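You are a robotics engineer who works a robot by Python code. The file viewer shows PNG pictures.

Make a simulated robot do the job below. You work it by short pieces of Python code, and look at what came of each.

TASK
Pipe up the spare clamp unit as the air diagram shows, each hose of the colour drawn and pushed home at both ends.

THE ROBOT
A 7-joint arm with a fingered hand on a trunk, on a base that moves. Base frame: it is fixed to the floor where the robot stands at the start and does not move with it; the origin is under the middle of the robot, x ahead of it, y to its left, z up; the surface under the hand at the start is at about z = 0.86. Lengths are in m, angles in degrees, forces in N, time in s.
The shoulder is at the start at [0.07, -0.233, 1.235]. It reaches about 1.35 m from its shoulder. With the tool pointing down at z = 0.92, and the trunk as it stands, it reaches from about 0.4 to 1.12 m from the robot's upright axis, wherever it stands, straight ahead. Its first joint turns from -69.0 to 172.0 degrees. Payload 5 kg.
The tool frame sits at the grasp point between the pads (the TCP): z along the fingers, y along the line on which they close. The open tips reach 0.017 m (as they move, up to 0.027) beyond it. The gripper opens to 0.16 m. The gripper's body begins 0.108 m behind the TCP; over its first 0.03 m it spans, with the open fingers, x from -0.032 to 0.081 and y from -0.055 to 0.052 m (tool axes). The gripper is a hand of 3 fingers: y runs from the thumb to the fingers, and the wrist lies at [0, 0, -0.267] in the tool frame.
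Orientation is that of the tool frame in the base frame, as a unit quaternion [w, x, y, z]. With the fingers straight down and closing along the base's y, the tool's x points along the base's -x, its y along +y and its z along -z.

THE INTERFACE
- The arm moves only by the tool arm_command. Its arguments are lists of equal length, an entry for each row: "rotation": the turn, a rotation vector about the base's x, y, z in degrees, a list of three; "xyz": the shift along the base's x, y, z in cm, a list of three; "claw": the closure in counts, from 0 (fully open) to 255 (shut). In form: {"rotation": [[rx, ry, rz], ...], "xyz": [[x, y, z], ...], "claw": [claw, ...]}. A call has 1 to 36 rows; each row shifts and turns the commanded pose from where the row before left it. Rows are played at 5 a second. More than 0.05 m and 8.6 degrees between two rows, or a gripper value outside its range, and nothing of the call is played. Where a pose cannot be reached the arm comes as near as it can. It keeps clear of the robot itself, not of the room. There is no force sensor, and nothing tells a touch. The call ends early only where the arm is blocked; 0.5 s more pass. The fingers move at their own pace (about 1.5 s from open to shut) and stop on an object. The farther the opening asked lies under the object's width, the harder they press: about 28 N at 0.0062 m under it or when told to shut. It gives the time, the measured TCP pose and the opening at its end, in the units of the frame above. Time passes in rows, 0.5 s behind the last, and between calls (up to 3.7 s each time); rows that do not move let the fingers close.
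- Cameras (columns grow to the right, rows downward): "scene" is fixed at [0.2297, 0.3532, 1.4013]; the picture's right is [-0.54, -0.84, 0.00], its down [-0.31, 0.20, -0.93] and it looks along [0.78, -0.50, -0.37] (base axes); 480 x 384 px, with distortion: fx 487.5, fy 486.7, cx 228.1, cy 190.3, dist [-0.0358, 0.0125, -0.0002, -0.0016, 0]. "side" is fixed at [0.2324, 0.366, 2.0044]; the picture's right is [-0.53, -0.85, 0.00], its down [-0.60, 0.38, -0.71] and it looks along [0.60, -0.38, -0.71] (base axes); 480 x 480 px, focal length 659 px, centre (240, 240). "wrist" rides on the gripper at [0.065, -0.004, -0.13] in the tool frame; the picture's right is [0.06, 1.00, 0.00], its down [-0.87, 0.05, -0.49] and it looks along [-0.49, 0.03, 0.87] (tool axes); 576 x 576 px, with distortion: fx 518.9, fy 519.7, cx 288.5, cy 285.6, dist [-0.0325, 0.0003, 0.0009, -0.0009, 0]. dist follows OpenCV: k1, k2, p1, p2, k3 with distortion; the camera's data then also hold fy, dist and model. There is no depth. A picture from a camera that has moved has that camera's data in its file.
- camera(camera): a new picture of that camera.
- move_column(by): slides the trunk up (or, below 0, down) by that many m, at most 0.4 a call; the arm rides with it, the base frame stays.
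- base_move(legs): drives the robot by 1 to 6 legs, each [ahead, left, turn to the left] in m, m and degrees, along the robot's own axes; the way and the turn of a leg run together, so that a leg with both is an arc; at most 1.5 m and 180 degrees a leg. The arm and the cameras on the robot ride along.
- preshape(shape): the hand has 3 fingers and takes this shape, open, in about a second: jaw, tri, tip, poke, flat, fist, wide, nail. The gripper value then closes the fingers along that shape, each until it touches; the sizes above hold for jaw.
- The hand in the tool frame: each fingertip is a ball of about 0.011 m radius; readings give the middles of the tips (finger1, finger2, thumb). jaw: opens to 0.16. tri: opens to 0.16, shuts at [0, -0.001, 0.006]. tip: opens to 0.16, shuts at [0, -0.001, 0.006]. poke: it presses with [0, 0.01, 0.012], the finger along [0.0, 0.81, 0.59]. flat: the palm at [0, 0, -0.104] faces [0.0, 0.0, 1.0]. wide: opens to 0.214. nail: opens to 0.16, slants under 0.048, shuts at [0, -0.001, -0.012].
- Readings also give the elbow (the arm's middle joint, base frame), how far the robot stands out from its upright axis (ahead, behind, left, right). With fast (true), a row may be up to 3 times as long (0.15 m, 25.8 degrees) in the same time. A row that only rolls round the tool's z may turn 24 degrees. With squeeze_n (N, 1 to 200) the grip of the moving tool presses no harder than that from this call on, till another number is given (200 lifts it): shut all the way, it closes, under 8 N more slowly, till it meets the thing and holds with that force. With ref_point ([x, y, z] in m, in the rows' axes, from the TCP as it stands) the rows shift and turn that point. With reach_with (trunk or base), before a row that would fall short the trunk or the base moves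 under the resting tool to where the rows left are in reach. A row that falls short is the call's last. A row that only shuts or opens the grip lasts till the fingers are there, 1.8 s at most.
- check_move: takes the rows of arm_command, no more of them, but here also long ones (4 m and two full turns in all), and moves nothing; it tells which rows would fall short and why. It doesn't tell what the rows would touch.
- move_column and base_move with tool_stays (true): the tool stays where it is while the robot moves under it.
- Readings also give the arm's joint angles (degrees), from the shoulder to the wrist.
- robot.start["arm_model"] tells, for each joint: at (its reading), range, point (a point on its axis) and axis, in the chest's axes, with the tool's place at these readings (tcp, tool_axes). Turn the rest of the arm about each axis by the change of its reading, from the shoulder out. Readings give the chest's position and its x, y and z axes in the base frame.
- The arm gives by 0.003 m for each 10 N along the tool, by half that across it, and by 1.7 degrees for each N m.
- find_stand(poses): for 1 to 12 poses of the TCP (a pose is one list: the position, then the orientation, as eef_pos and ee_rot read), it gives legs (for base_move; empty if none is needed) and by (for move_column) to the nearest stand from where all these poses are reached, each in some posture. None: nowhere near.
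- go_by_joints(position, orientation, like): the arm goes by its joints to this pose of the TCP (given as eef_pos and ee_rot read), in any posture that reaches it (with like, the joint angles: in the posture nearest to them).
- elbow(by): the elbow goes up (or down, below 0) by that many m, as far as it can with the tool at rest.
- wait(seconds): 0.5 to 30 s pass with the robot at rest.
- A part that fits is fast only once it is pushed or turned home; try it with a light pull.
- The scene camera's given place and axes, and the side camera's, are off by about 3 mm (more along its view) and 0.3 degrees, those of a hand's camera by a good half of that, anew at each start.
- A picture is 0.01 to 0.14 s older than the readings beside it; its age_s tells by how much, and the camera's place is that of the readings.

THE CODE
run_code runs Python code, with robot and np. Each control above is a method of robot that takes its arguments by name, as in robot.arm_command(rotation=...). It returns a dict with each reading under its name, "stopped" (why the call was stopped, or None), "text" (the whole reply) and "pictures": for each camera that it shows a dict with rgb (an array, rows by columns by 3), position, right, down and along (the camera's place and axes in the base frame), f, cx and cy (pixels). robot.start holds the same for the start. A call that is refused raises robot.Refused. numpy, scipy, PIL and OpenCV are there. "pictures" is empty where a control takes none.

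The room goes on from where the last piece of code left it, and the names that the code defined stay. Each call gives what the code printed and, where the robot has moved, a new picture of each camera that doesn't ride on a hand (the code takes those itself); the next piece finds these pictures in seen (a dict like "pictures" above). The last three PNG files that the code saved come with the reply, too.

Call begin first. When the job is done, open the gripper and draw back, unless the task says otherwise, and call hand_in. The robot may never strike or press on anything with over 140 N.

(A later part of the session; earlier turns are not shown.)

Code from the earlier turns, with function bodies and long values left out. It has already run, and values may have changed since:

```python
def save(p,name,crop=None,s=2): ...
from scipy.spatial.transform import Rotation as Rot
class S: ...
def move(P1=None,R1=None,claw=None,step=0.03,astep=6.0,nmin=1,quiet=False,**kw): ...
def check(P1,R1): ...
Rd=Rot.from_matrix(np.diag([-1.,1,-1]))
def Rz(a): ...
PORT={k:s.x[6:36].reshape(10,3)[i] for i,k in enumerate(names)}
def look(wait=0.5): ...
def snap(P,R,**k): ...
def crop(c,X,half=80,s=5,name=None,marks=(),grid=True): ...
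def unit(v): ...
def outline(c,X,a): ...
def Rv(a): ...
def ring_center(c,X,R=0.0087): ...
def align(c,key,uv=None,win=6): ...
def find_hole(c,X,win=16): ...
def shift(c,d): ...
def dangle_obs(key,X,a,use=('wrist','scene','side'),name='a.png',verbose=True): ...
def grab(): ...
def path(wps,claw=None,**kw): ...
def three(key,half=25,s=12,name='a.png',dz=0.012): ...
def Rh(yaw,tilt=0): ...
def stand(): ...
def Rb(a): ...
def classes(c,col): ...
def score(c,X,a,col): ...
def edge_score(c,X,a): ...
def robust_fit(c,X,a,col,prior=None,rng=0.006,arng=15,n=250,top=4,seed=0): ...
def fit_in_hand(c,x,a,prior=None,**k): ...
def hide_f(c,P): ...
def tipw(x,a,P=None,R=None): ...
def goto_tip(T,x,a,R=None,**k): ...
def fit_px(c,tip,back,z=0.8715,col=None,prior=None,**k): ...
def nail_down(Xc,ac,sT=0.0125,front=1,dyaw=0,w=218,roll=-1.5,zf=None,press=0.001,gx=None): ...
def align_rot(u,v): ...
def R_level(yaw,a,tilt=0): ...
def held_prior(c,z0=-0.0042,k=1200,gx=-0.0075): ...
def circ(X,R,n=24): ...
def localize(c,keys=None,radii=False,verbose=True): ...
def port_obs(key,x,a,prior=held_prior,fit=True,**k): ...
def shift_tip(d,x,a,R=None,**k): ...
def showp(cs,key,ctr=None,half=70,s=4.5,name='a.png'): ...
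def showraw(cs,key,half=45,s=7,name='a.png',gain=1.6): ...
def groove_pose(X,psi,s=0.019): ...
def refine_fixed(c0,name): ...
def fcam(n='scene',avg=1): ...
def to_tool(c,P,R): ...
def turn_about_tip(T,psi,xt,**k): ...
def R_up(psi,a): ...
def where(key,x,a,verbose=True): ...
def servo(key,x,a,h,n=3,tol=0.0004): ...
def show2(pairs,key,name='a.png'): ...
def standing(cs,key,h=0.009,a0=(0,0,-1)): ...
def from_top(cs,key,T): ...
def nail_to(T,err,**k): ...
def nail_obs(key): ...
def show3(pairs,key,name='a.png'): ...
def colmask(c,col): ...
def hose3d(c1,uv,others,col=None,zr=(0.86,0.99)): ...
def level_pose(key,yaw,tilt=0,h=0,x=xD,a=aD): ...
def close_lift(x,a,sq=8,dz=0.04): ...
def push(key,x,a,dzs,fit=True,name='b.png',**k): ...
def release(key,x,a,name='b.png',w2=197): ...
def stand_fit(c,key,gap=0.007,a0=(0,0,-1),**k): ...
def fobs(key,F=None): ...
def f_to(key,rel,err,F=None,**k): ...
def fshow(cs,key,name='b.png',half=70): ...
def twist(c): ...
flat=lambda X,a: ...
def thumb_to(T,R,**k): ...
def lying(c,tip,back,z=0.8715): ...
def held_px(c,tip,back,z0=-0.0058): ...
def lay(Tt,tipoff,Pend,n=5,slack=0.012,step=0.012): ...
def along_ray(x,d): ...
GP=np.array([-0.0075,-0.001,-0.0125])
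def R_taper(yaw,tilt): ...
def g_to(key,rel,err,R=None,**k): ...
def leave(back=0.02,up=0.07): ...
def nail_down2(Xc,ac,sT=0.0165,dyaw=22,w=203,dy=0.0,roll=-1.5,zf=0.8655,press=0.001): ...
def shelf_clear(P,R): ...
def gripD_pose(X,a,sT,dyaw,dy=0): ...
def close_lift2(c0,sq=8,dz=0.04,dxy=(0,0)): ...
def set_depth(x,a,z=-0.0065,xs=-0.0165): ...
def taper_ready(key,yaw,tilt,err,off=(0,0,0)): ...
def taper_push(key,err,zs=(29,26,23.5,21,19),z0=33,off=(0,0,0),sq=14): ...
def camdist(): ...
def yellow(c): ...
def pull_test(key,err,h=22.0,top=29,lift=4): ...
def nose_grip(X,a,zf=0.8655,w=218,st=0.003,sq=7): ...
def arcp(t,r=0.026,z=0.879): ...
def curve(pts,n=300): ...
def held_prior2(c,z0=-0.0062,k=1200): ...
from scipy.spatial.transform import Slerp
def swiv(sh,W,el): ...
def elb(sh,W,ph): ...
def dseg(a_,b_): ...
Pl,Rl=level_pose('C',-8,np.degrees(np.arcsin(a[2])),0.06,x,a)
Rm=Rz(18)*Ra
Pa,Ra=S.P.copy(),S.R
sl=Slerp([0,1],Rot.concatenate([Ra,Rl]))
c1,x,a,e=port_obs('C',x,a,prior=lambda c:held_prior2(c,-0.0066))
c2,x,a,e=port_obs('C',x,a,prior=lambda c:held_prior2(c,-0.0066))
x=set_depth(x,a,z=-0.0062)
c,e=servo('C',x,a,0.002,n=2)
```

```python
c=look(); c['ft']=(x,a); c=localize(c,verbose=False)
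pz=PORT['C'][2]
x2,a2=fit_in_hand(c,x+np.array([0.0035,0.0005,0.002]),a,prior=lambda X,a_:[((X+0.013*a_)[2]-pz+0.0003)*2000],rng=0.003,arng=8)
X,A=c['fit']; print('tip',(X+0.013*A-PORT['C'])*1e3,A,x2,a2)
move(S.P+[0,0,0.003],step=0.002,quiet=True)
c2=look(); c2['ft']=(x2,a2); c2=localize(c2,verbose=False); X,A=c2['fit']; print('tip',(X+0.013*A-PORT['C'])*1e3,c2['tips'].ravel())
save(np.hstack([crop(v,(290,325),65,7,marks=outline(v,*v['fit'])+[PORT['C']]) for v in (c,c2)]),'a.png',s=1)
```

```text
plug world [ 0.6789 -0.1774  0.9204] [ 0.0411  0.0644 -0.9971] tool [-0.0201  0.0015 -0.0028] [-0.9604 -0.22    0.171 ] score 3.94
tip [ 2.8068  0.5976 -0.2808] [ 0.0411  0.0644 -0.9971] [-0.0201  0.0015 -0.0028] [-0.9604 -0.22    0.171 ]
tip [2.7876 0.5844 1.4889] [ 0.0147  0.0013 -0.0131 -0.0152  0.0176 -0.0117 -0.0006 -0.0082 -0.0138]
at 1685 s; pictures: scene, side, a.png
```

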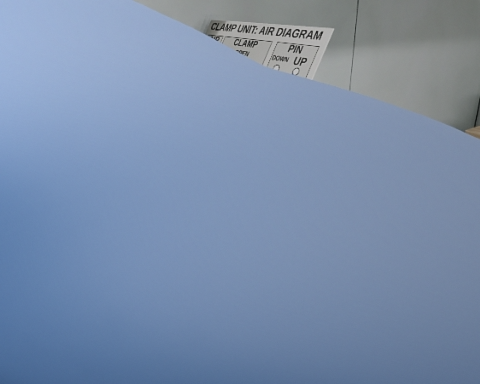

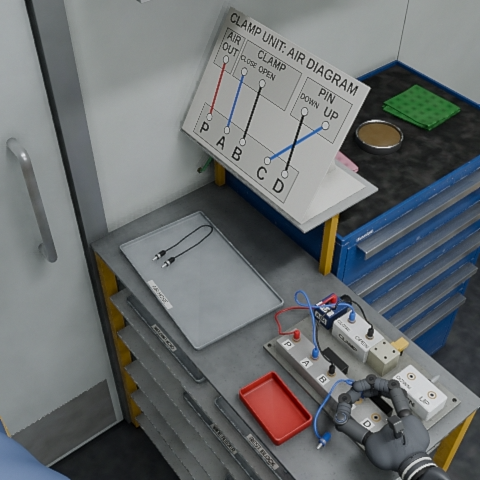

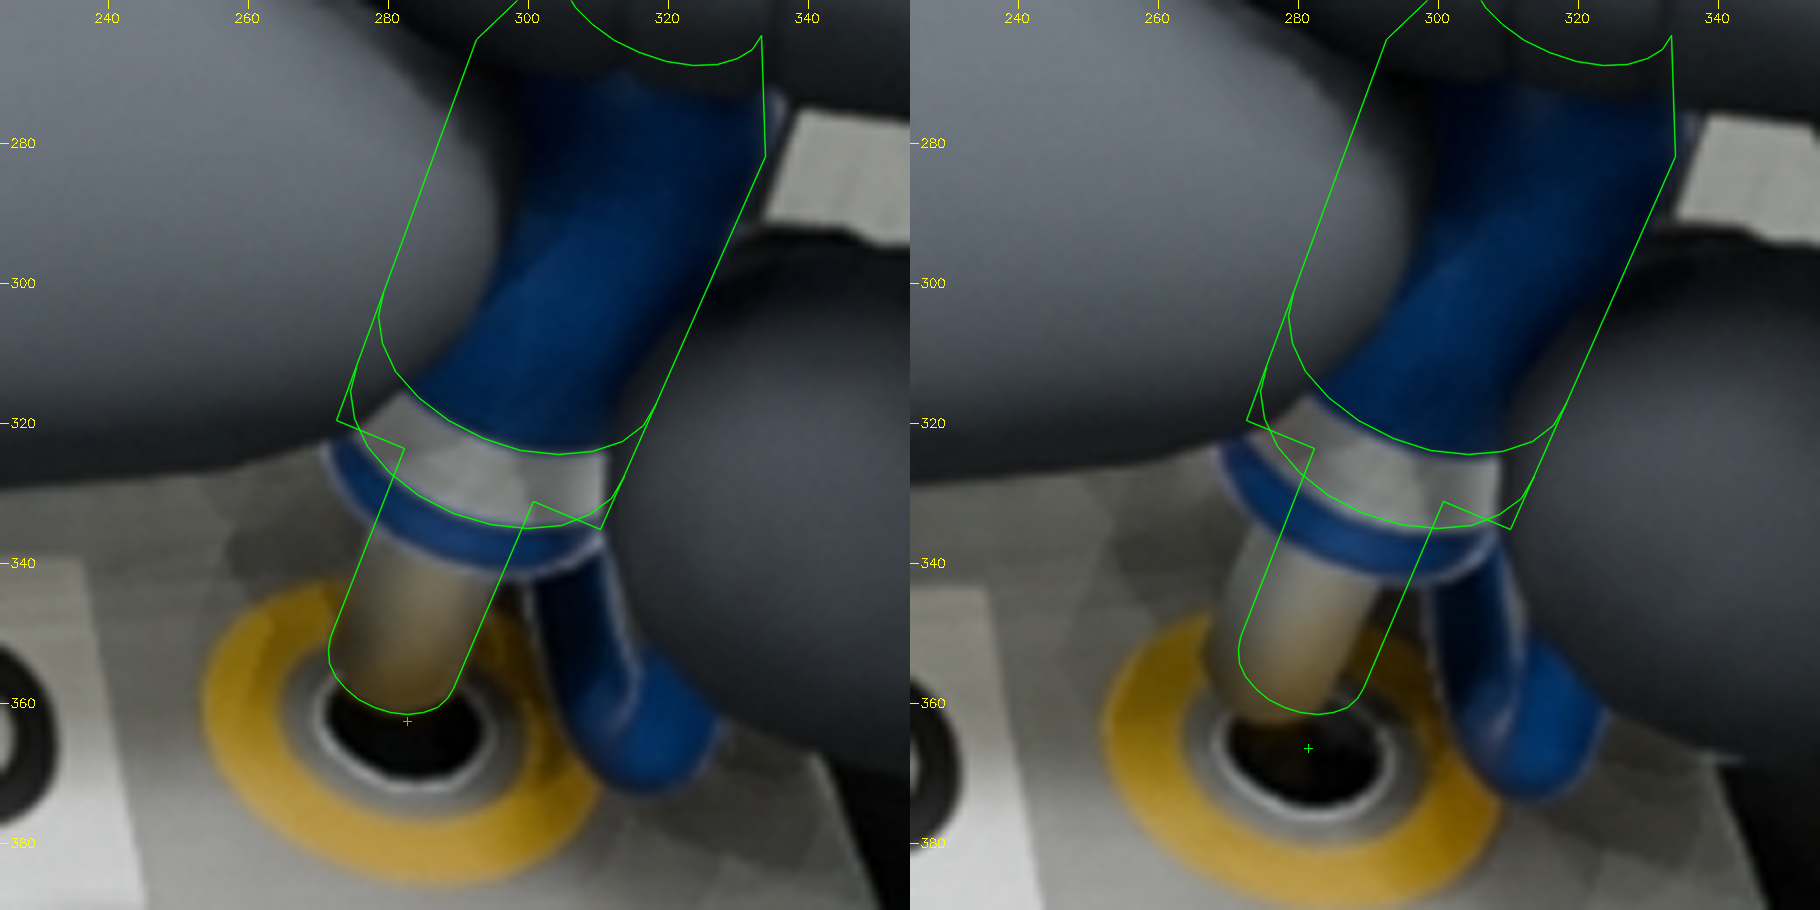

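```python
g=x2-a2*((x2[0]+0.0075)/a2[0]); print(g)
zg=g[2]
c,x,a,e=port_obs('C',x2,a2,prior=lambda c:held_prior2(c,zg),rng=0.002,arng=7)
Pl,Rl=level_pose('C',-8,np.degrees(np.arcsin(a[2]))-1,0.0025,x,a); err=c['P']-S.P; print(err)
move(Pl-err,Rl,step=0.001,astep=1.5,quiet=True)
c2,x,a,e=port_obs('C',x,a,prior=lambda c:held_prior2(c,zg),rng=0.002,arng=5)
save(np.hstack([crop(v,(290,325),65,7,marks=outline(v,*v['fit'])+[PORT['C']]) for v in (c,c2)]),'a.png',s=1)
```

```text
[-0.0075  0.0044 -0.0051]
plug world [ 0.681  -0.1749  0.9226] [ 0.0142  0.1615 -0.9868] tool [-0.0202  0.0004 -0.0034] [-0.9422 -0.3089  0.13  ] score 4.04
localize ['A', 'C', 'CLOSE', 'D', 'OUT', 'P'] d mm [-2.5 -0.9 -0.8] rot [-0.   -0.05 -0.24] res 0.04 
tip-hole mm [2.  2.9 1.4] axis [ 0.0158  0.1614 -0.9868]
[-0.0033 -0.0037 -0.0011]
plug world [ 0.6797 -0.1757  0.9245] [ 0.0513 -0.0391 -0.9979] tool [-0.0203  0.0004 -0.0028] [-0.9457 -0.2774  0.1695] score 3.91
localize ['A', 'B', 'C', 'D', 'OUT', 'P'] d mm [-2.1 -1.3 -0.8] rot [ 0.02 -0.06 -0.29] res 0.05 
tip-hole mm [ 1.4 -0.8  3.2] axis [ 0.052  -0.039  -0.9979]
at 1687 s; pictures: scene, side, a.png
```

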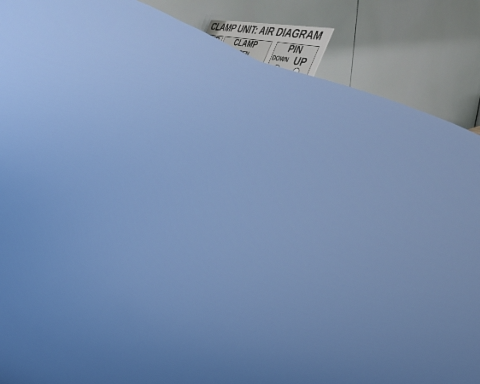

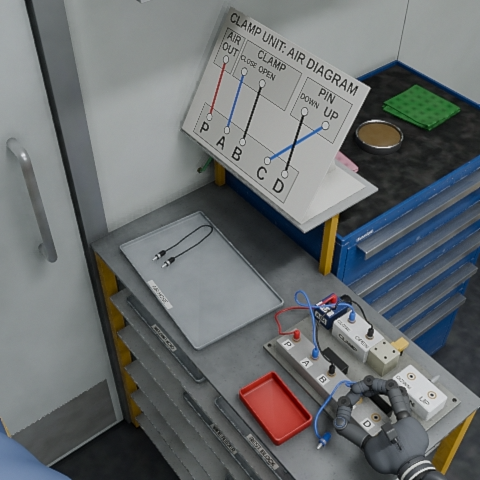

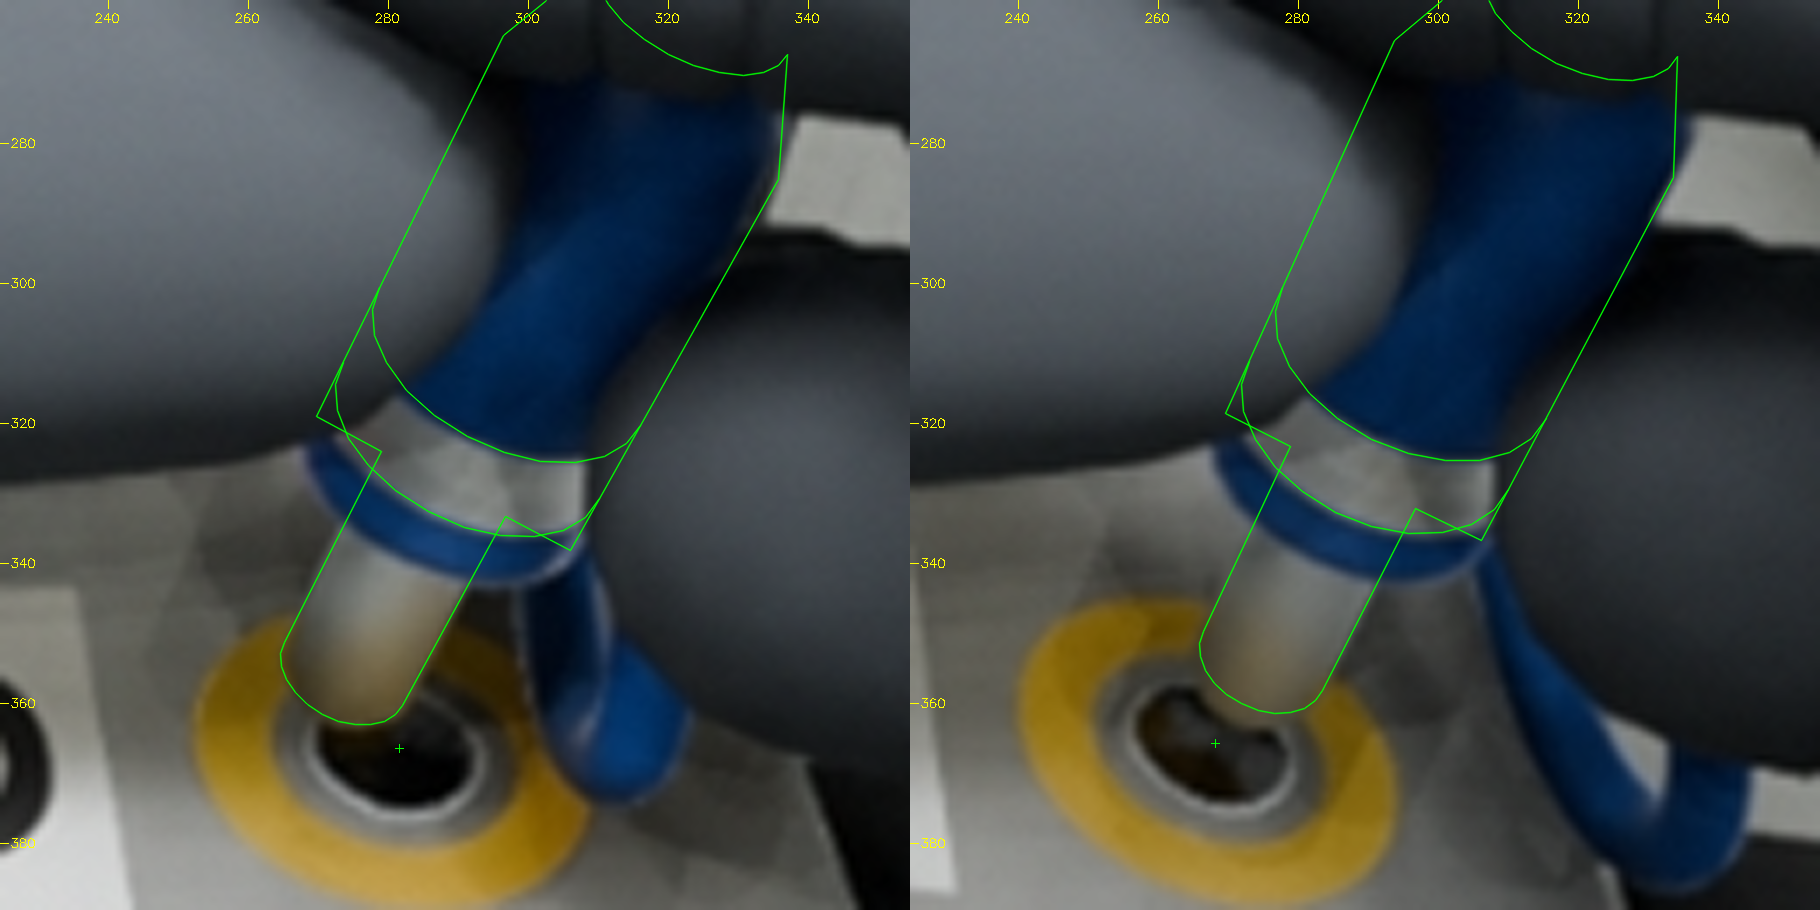

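```python
x,a=np.array([-0.0202,0.0004,-0.0033]),unit([-0.9422,-0.3040,0.135])
c,e=servo('C',x,a,0.0015,n=2,tol=0.0003)
cs=push('C',x,a,[0,.0015,.0015,.0015])
```

```text
localize ['A', 'B', 'C', 'D', 'OUT', 'P'] d mm [-2.1 -1.2 -0.8] rot [ 0.01 -0.05 -0.29] res 0.08 
  tip-hole mm [ 0.5 -0.3  3.3] axis [ 0.0215 -0.0078 -0.9997] tips [ 0.0153  0.0002 -0.0133 -0.0152  0.0176 -0.0117 -0.0006 -0.0082 -0.0138]
localize ['A', 'C', 'D', 'OUT', 'P'] d mm [-2.  -1.5 -0.7] rot [-0.02 -0.1  -0.29] res 0.08 
  tip-hole mm [0.3 0.  1.4] axis [ 0.0219 -0.0084 -0.9997] tips [ 0.0153  0.0002 -0.0133 -0.0152  0.0176 -0.0117 -0.0006 -0.0082 -0.0138]
rigid tip-hole [0.2 0.  1.4] lag [-2.7 -3.9 -0.4] rot [-0.  -0.  -0.6] tips [ 15.3   0.2 -13.3 -15.2  17.6 -11.7  -0.6  -8.2 -13.8] ['A', 'B', 'C', 'D', 'OUT', 'P']
rigid tip-hole [-0.1 -0.2 -0.3] lag [-3.1 -4.1 -0.6] rot [ 0.   0.  -0.6] tips [ 15.3   0.2 -13.3 -15.2  17.6 -11.7  -0.6  -8.2 -13.8] ['A', 'B', 'C', 'D', 'OUT', 'P']
rigid tip-hole [ 0.   0.4 -1.8] lag [-3.  -3.5 -0.7] rot [ 0.  -0.  -0.6] tips [ 15.3   0.2 -13.3 -15.2  17.6 -11.7  -0.6  -8.2 -13.8] ['A', 'B', 'C', 'D', 'OUT', 'P']
rigid tip-hole [-0.3  0.2 -2.9] lag [-3.3 -3.6 -0.2] rot [-0.1  0.  -0.6] tips [ 15.3   0.2 -13.3 -15.2  17.6 -11.7  -0.6  -8.2 -13.8] ['A', 'B', 'C', 'D', 'OUT', 'P']
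at 1693 s; pictures: scene, side, b.png
```

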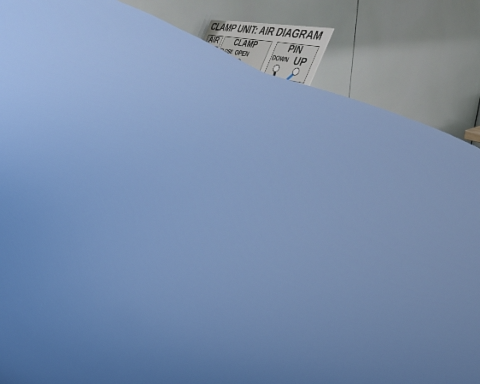

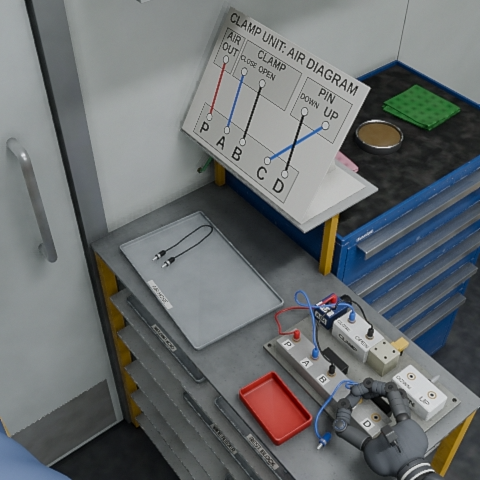

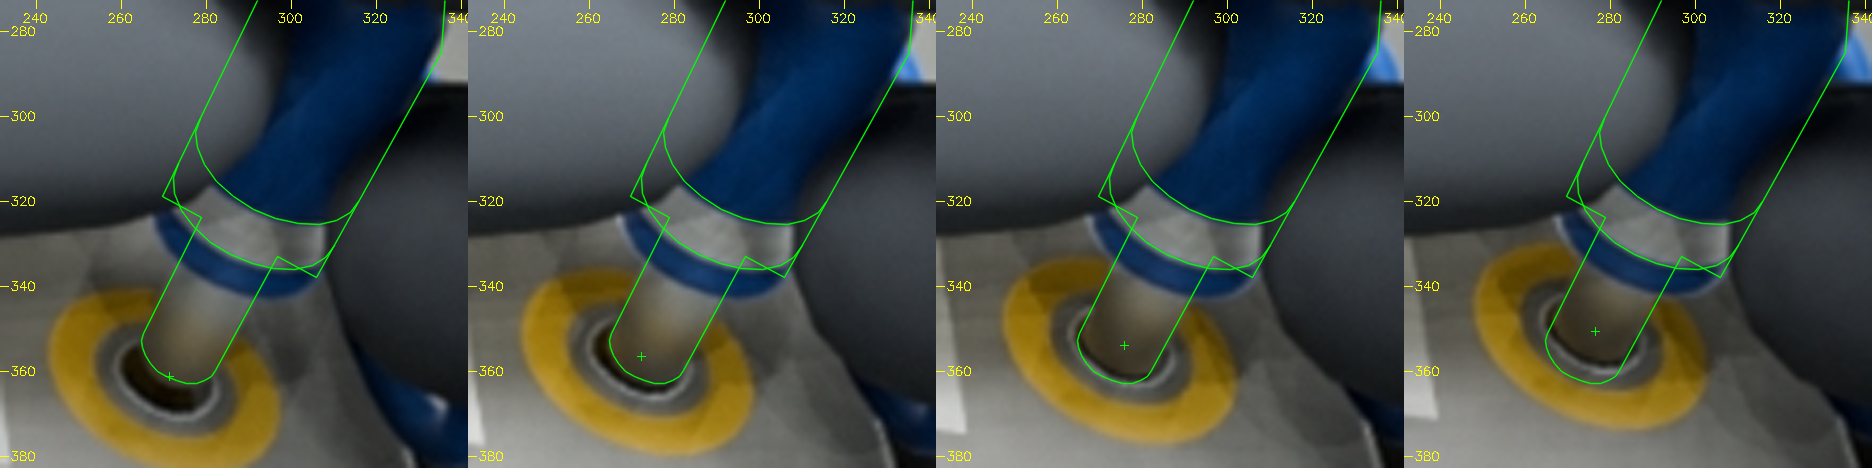

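```python
cs=push('C',x,a,[[0.0002,0,-0.002],.0015,.0015,.001])
```

```text
rigid tip-hole [-0.2  0.7 -3.7] lag [-3.4 -3.2  1. ] rot [-0.1  0.  -0.6] tips [ 15.3   0.2 -13.3 -15.2  17.6 -11.7  -0.6  -8.2 -13.8] ['A', 'B', 'C', 'D', 'OUT', 'P']
rigid tip-hole [ 0.3  0.2 -4.9] lag [-2.8 -3.6  1.2] rot [-0.1  0.1 -0.7] tips [ 15.3   0.2 -13.3 -15.2  17.6 -11.7  -0.6  -8.2 -13.8] ['A', 'C', 'D', 'P']
rigid tip-hole [ 0.1  0.1 -5.7] lag [-3.  -3.7  1.9] rot [-0.1  0.  -0.6] tips [ 15.3   0.2 -13.3 -15.2  17.6 -11.7  -0.6  -8.2 -13.8] ['A', 'C', 'D', 'OUT', 'P']
rigid tip-hole [ 0.1  0.2 -8.1] lag [-3.1 -3.7  0.5] rot [-0.  -0.  -0.6] tips [ 15.3   0.2 -13.3 -15.2  17.6 -11.7  -0.6  -8.2 -13.8] ['A', 'B', 'C', 'D', 'OUT', 'P']
at 1697 s; pictures: scene, side, b.png
```

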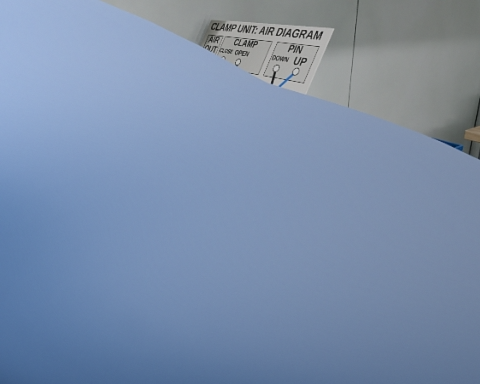

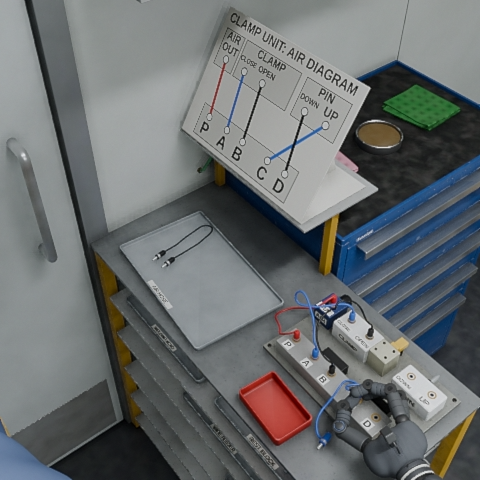

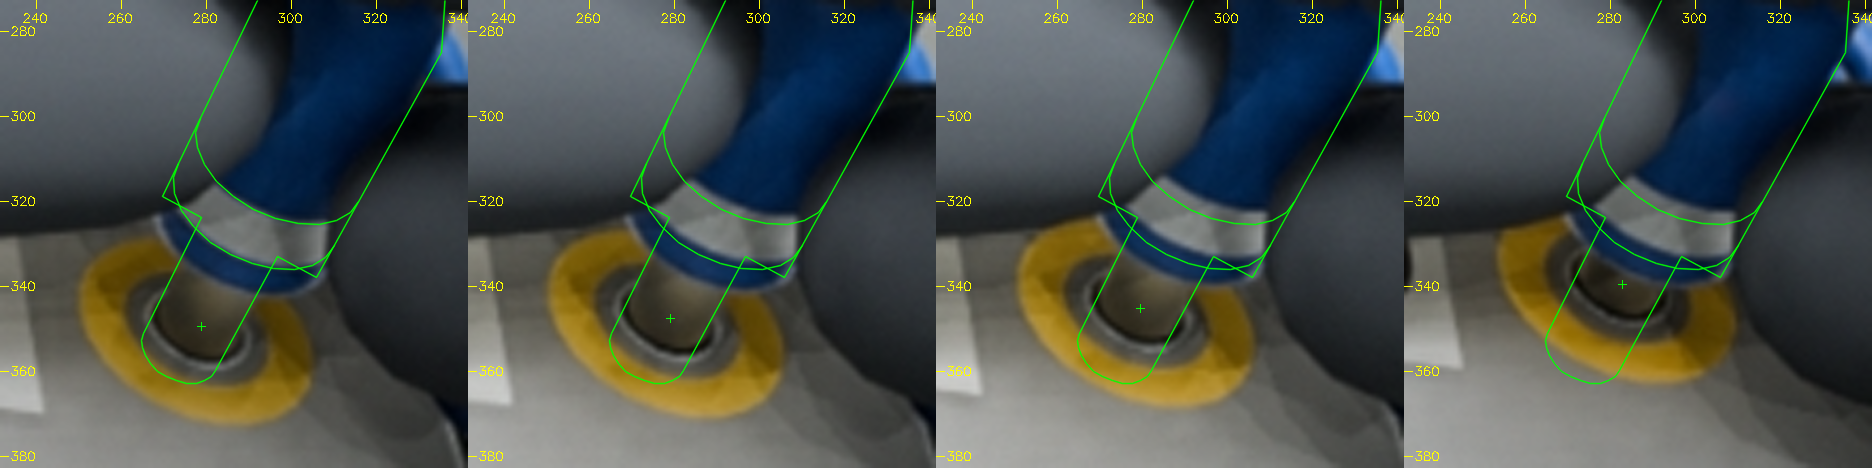

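```python
cs=push('C',x,a,[.0012,.0013],name='a.png')
move(S.P+[0,0,0.001],quiet=True)
cs=release('C',x,a)
print(stand_fit(cs[1],'C',0.005))
```

```text
rigid tip-hole [ 0.7  0.1 -8.9] lag [-2.4 -3.7  1. ] rot [-0.   0.  -0.6] tips [ 15.3   0.2 -13.3 -15.2  17.6 -11.7  -0.6  -8.2 -13.8] ['A', 'B', 'C', 'D', 'OUT', 'P']
rigid tip-hole [  0.9  -0.2 -10.3] lag [-2.3 -4.   0.9] rot [-0.1 -0.  -0.6] tips [ 15.    0.7 -14.6 -15.2  17.6 -11.7  -0.6  -8.2 -13.8] ['A', 'B', 'C', 'D', 'OUT', 'P']
[ 14.8  18.1 -12.7 -14.8  16.8 -11.6  -0.1 -18.5 -12.7]
[ 15.   28.6 -12.1 -14.5  29.7 -11.5  -0.1 -30.5 -13.1]
C gap mm 6.3 top rel [-1.3  2.2 32.2] lean 3.7 score 4.49
(array([ 0.6763, -0.1764,  0.914 ]), array([ 0.0363, -0.0543, -0.9979]), array([ 0.6753, -0.175 ,  0.9399]))
at 1704 s; pictures: scene, side, a.png, b.png
```

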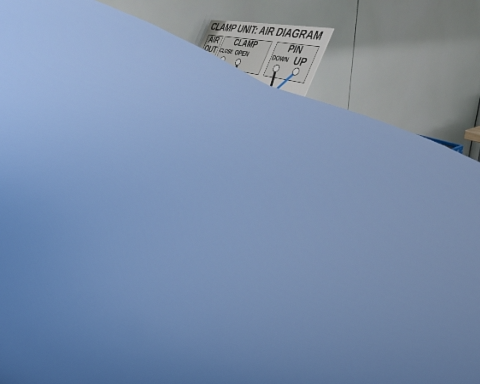

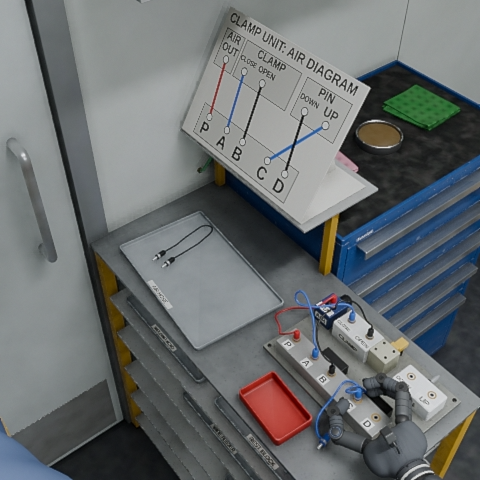

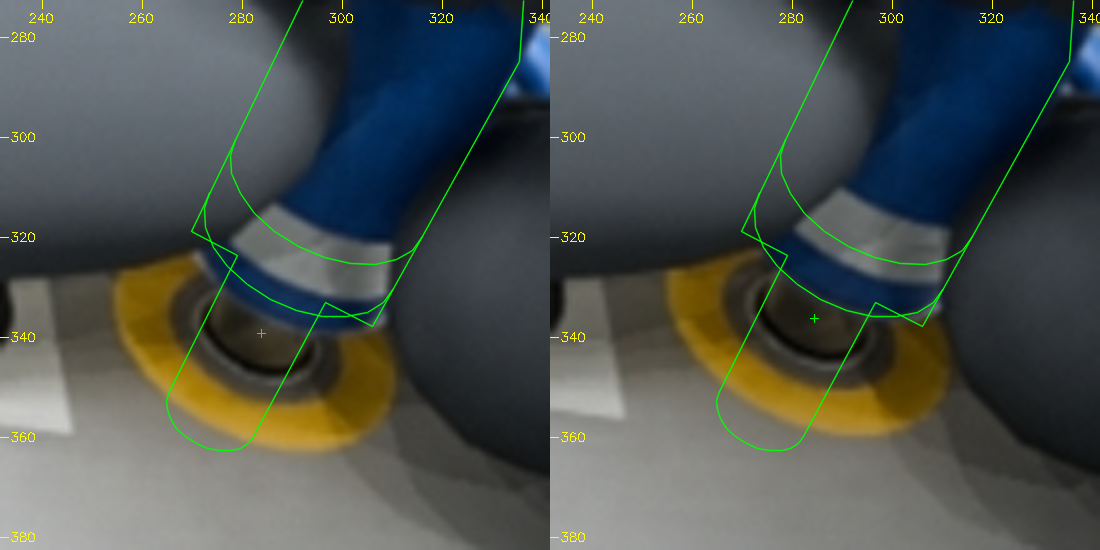

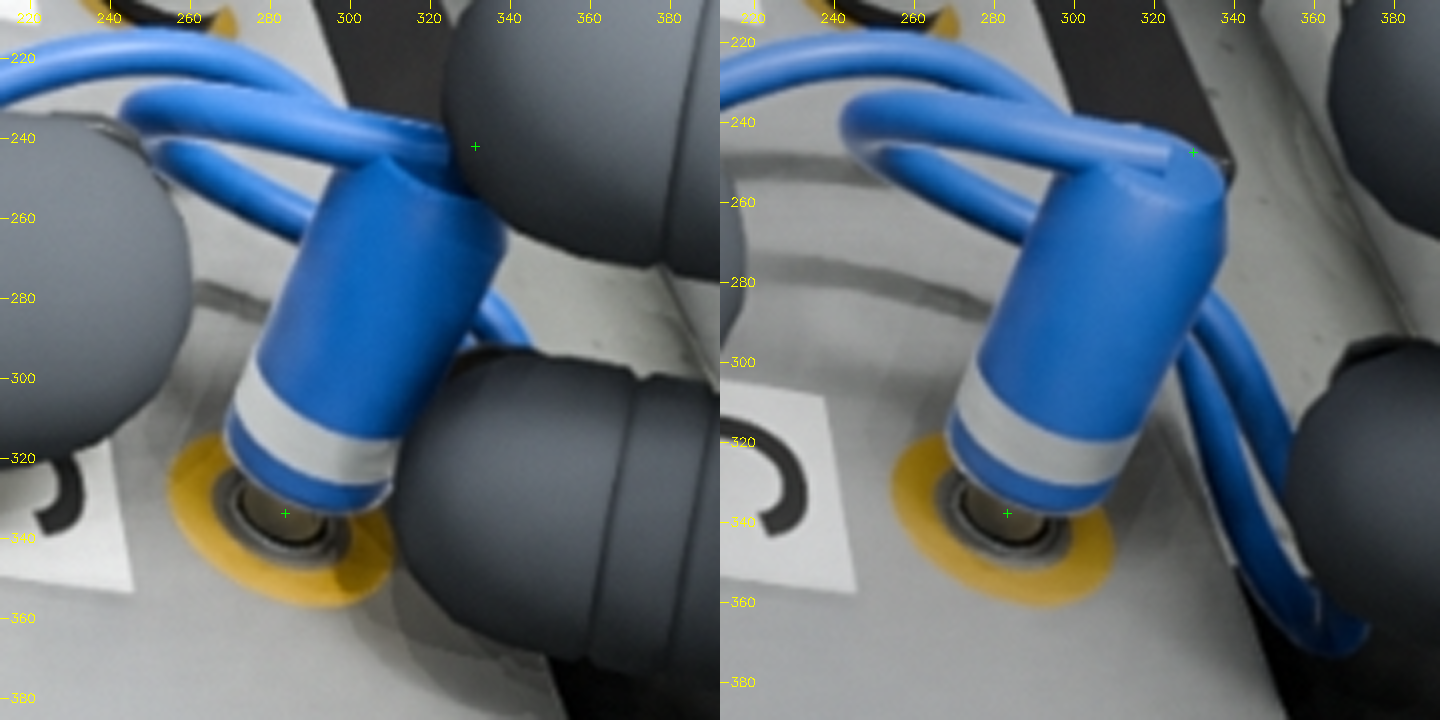

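```python
err=taper_ready('C',-8,4,cs[1]['P']-S.P); print(err,camdist())
```

```text
pad rel port [-0.1  0.1 38.4] lag [-3.  -3.8 -0.5] f2 [-14.5  29.7 -11.5] ['A', 'C', 'D', 'DOWN', 'OUT', 'P']
pad rel port [-0.5  0.7 33.3] lag [-3.4 -3.2 -0.7] f2 [-14.8  21.2 -11. ] ['A', 'C', 'D', 'DOWN', 'OPEN', 'P']
[-0.0032 -0.0035 -0.0006] (np.float64(0.138), array([0.1967, 0.206 , 1.2824]))
at 1709 s; pictures: scene, side, b.png
```

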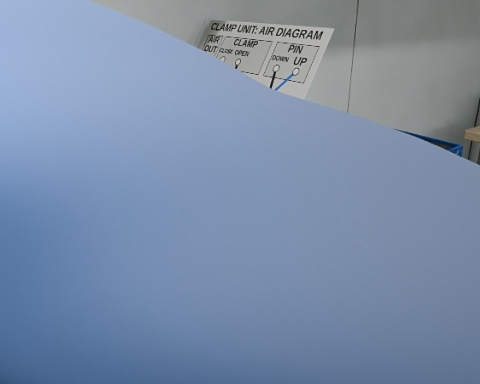

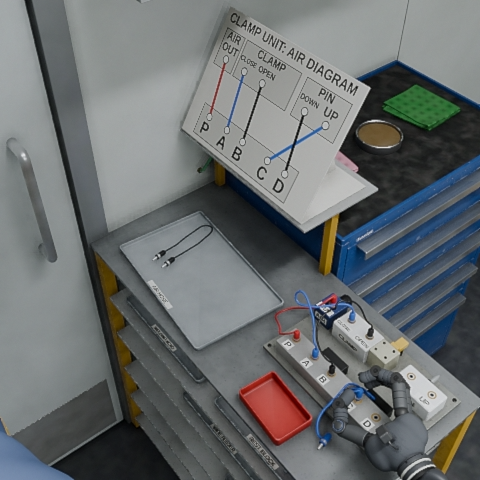

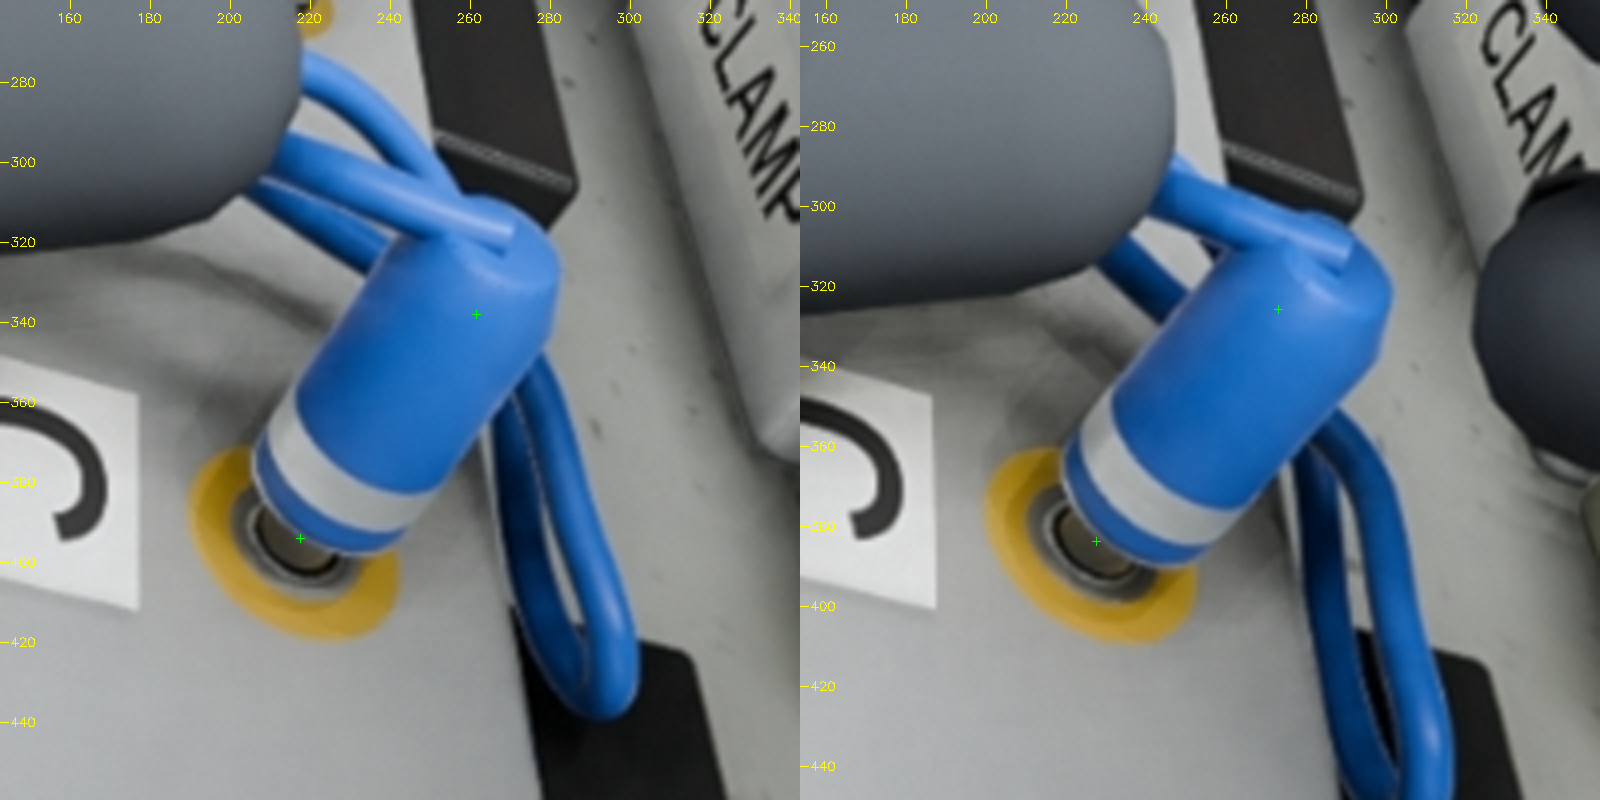

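```python
g_to('C',[0,0,36],err,step=0.003)
move(claw=255,squeeze_n=20,quiet=True); robot.wait(seconds=1.2)
cs=[fobs('C',GP)]
for z in [32,29.5,27.5,25]:
    g_to('C',[0,0,z],err,step=0.002); cs.append(fobs('C',GP))
fshow(cs,'C')
```

```text
pad rel port [ 0.8  0.6 36.6] lag [-2.4 -2.9  0.1] f2 [-15.1  10.  -13.3] ['A', 'C', 'D', 'P']
pad rel port [ 1.6 -0.1 35.1] lag [-1.6 -3.7  2.5] f2 [-15.1  10.  -13.3] ['A', 'C', 'D', 'P']
pad rel port [ 1.2 -0.6 34.1] lag [-2.  -4.1  4. ] f2 [-14.7  11.  -12.7] ['A', 'C', 'D', 'P']
pad rel port [ 1.9 -0.4 32.3] lag [-1.2 -3.9  4.2] f2 [-15.6  11.7 -12.1] ['A', 'C', 'D', 'P']
pad rel port [ 2.1  0.3 28.5] lag [-1.  -3.2  2.9] f2 [-15.6  11.7 -12.1] ['A', 'C', 'D', 'P']
at 1717 s; pictures: scene, side, b.png
```

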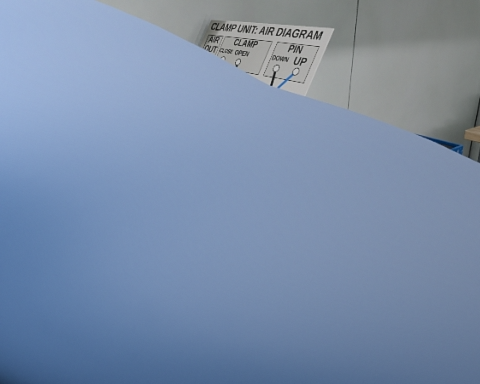

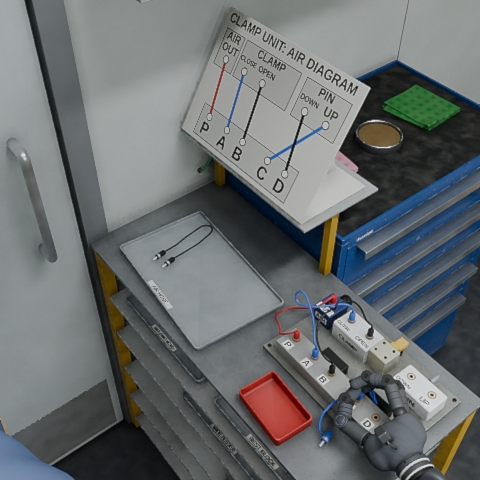

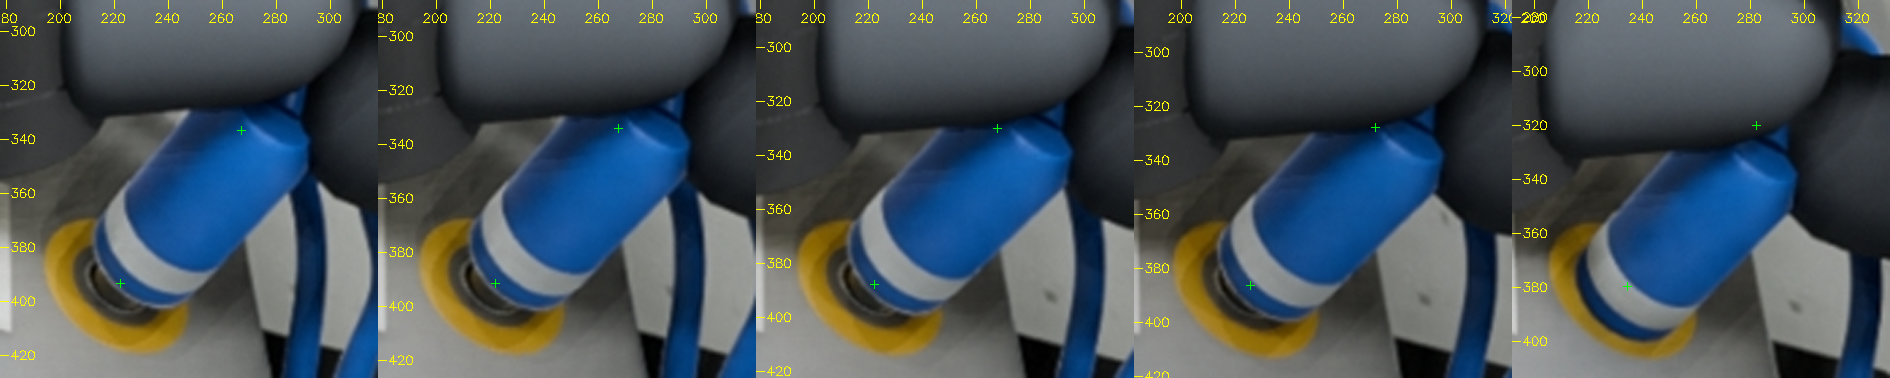

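```python
g_to('C',[0,0,23],err,step=0.002); fobs('C',GP)
pull_test('C',err)
```

```text
pad rel port [ 2.6  0.  27.7] lag [-0.6 -3.5  4.1] f2 [-15.6  11.7 -12.1] ['A', 'C', 'D', 'P']
pad rel port [ 0.7 -0.2 22.1] lag [-2.5 -3.8 -0.5] f2 [-15.1  13.3 -10.6] ['A', 'B', 'C', 'D', 'OUT', 'P']
pad rel port [ 0.4  0.5 25.1] lag [-2.8 -3.1 -1.4] f2 [-15.1  14.1 -12. ] ['A', 'B', 'C', 'D', 'P']
pad rel port [ 0.5  0.7 31.2] lag [-2.7 -2.9 -1.4] f2 [-15.   28.6 -11.6] ['A', 'B', 'C', 'D', 'DOWN', 'OUT', 'P']
C gap mm -0.2 top rel [-2.4  0.6 25.7] lean 5.1 score 5.01
at 1732 s; pictures: scene, side, b.png
```

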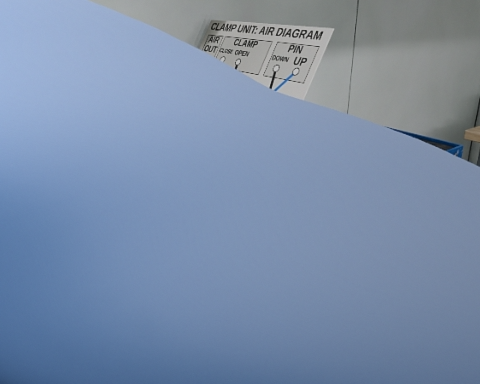

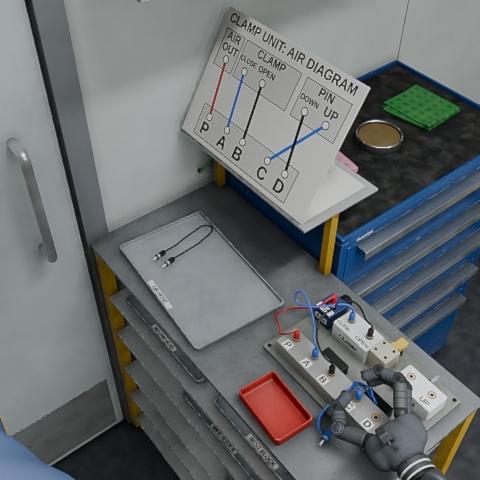

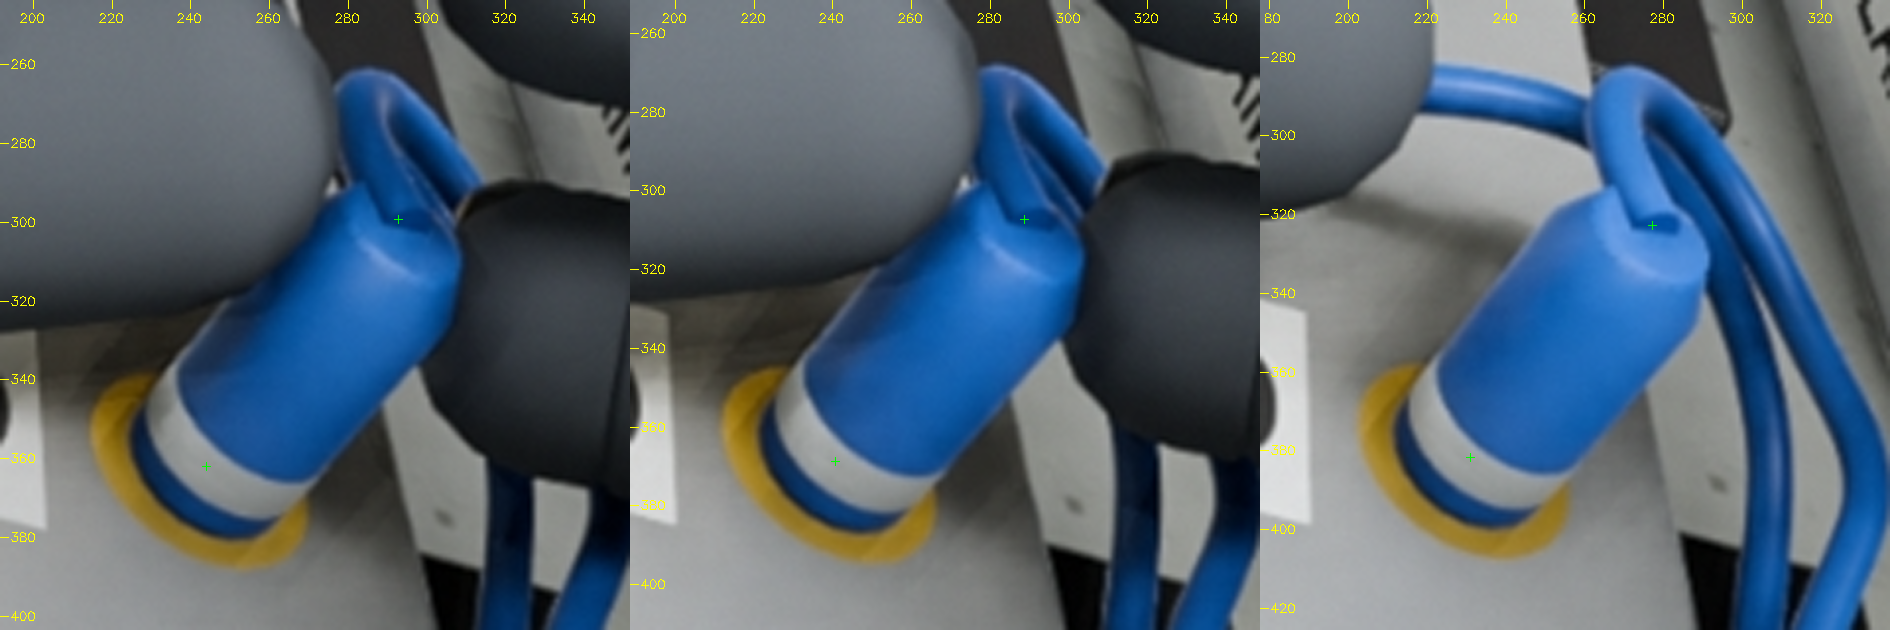

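```python
def swing(P1,R1,n=5,lim=0.075,bump=0.0,step=0.015,astep=5):
    Pa,Ra=S.P.copy(),S.R; sl=Slerp([0,1],Rot.concatenate([Ra,R1])); out=[]
    for t in np.linspace(0,1,n+1)[1:]:
        move(Pa+(np.array(P1)-Pa)*t+np.array([0,0,bump*np.sin(np.pi*t)]),sl(t),step=step,astep=astep,quiet=True)
        d,el=camdist(); out.append(float(d))
        if d<lim: print(out,el); raise RuntimeError('near camera')
    print('camdist',out,S.last['joint angles'])
leave(back=0.02,up=0.05)
swing([0.70,-0.17,1.07],Rz(-100)*Rd,n=8)
c1=snap([0.65,-0.12,1.02],Rz(-100)*Rd,claw=100)
crop(c1,(288,288),288,2,name='a.png');
```

```text
camdist [0.097, 0.11, 0.136, 0.17, 0.208, 0.242, 0.275, 0.314] [112.6, 39.9, -124.4, 109.4, -65.8, 9.5, 81.8]
 t 1746.0 P [ 0.6477 -0.1236  1.0215] err mm [-2.3 -3.6  1.5] rot err [-0.3 -0.4 -0.1] w 0.0946 stop None q [110.3, 46.4, -126.5, 115.3, -64.6, 3.2, 80.5]
at 1747 s; pictures: scene, side, a.png
```

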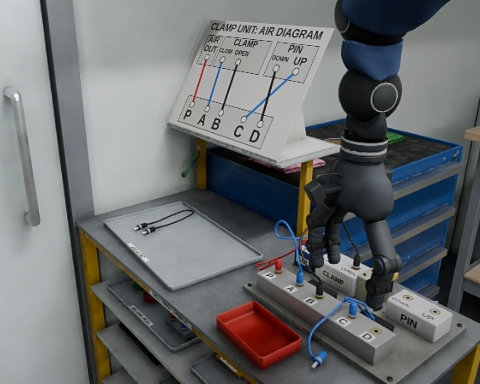

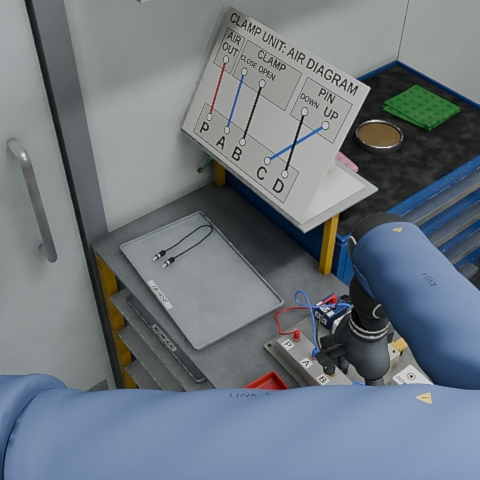

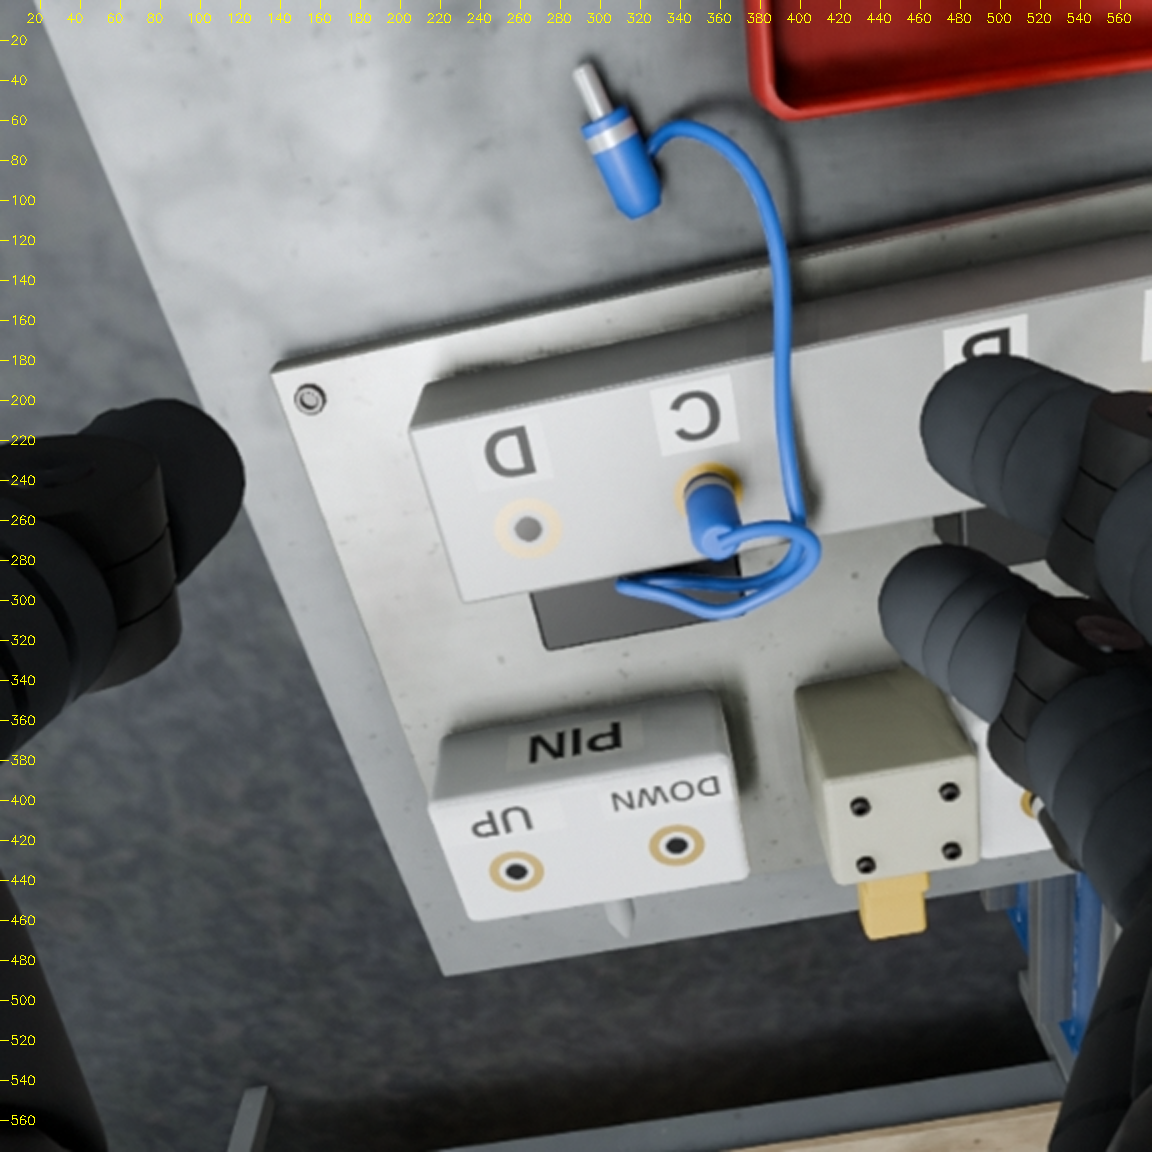

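```python
move([0.64,-0.06,1.0],Rz(-20)*Rd,quiet=True)
c1=snap([0.645,-0.07,0.96],Rz(-20)*Rd,quiet=True)
c2=snap([0.63,-0.05,0.96],Rz(70)*Rd,quiet=True); print(camdist(),S.last['joint angles'])
save(np.hstack([crop(v,[0.66,-0.08,0.87],130,3.4) for v in (c1,c2)]),'a.png',s=1)
```

```text
(np.float64(0.228), array([0.2694, 0.0868, 1.4996])) [101.1, 51.8, -122.4, 121.4, -66.5, -6.3, -88.0]
at 1756 s; pictures: scene, side, a.png
```

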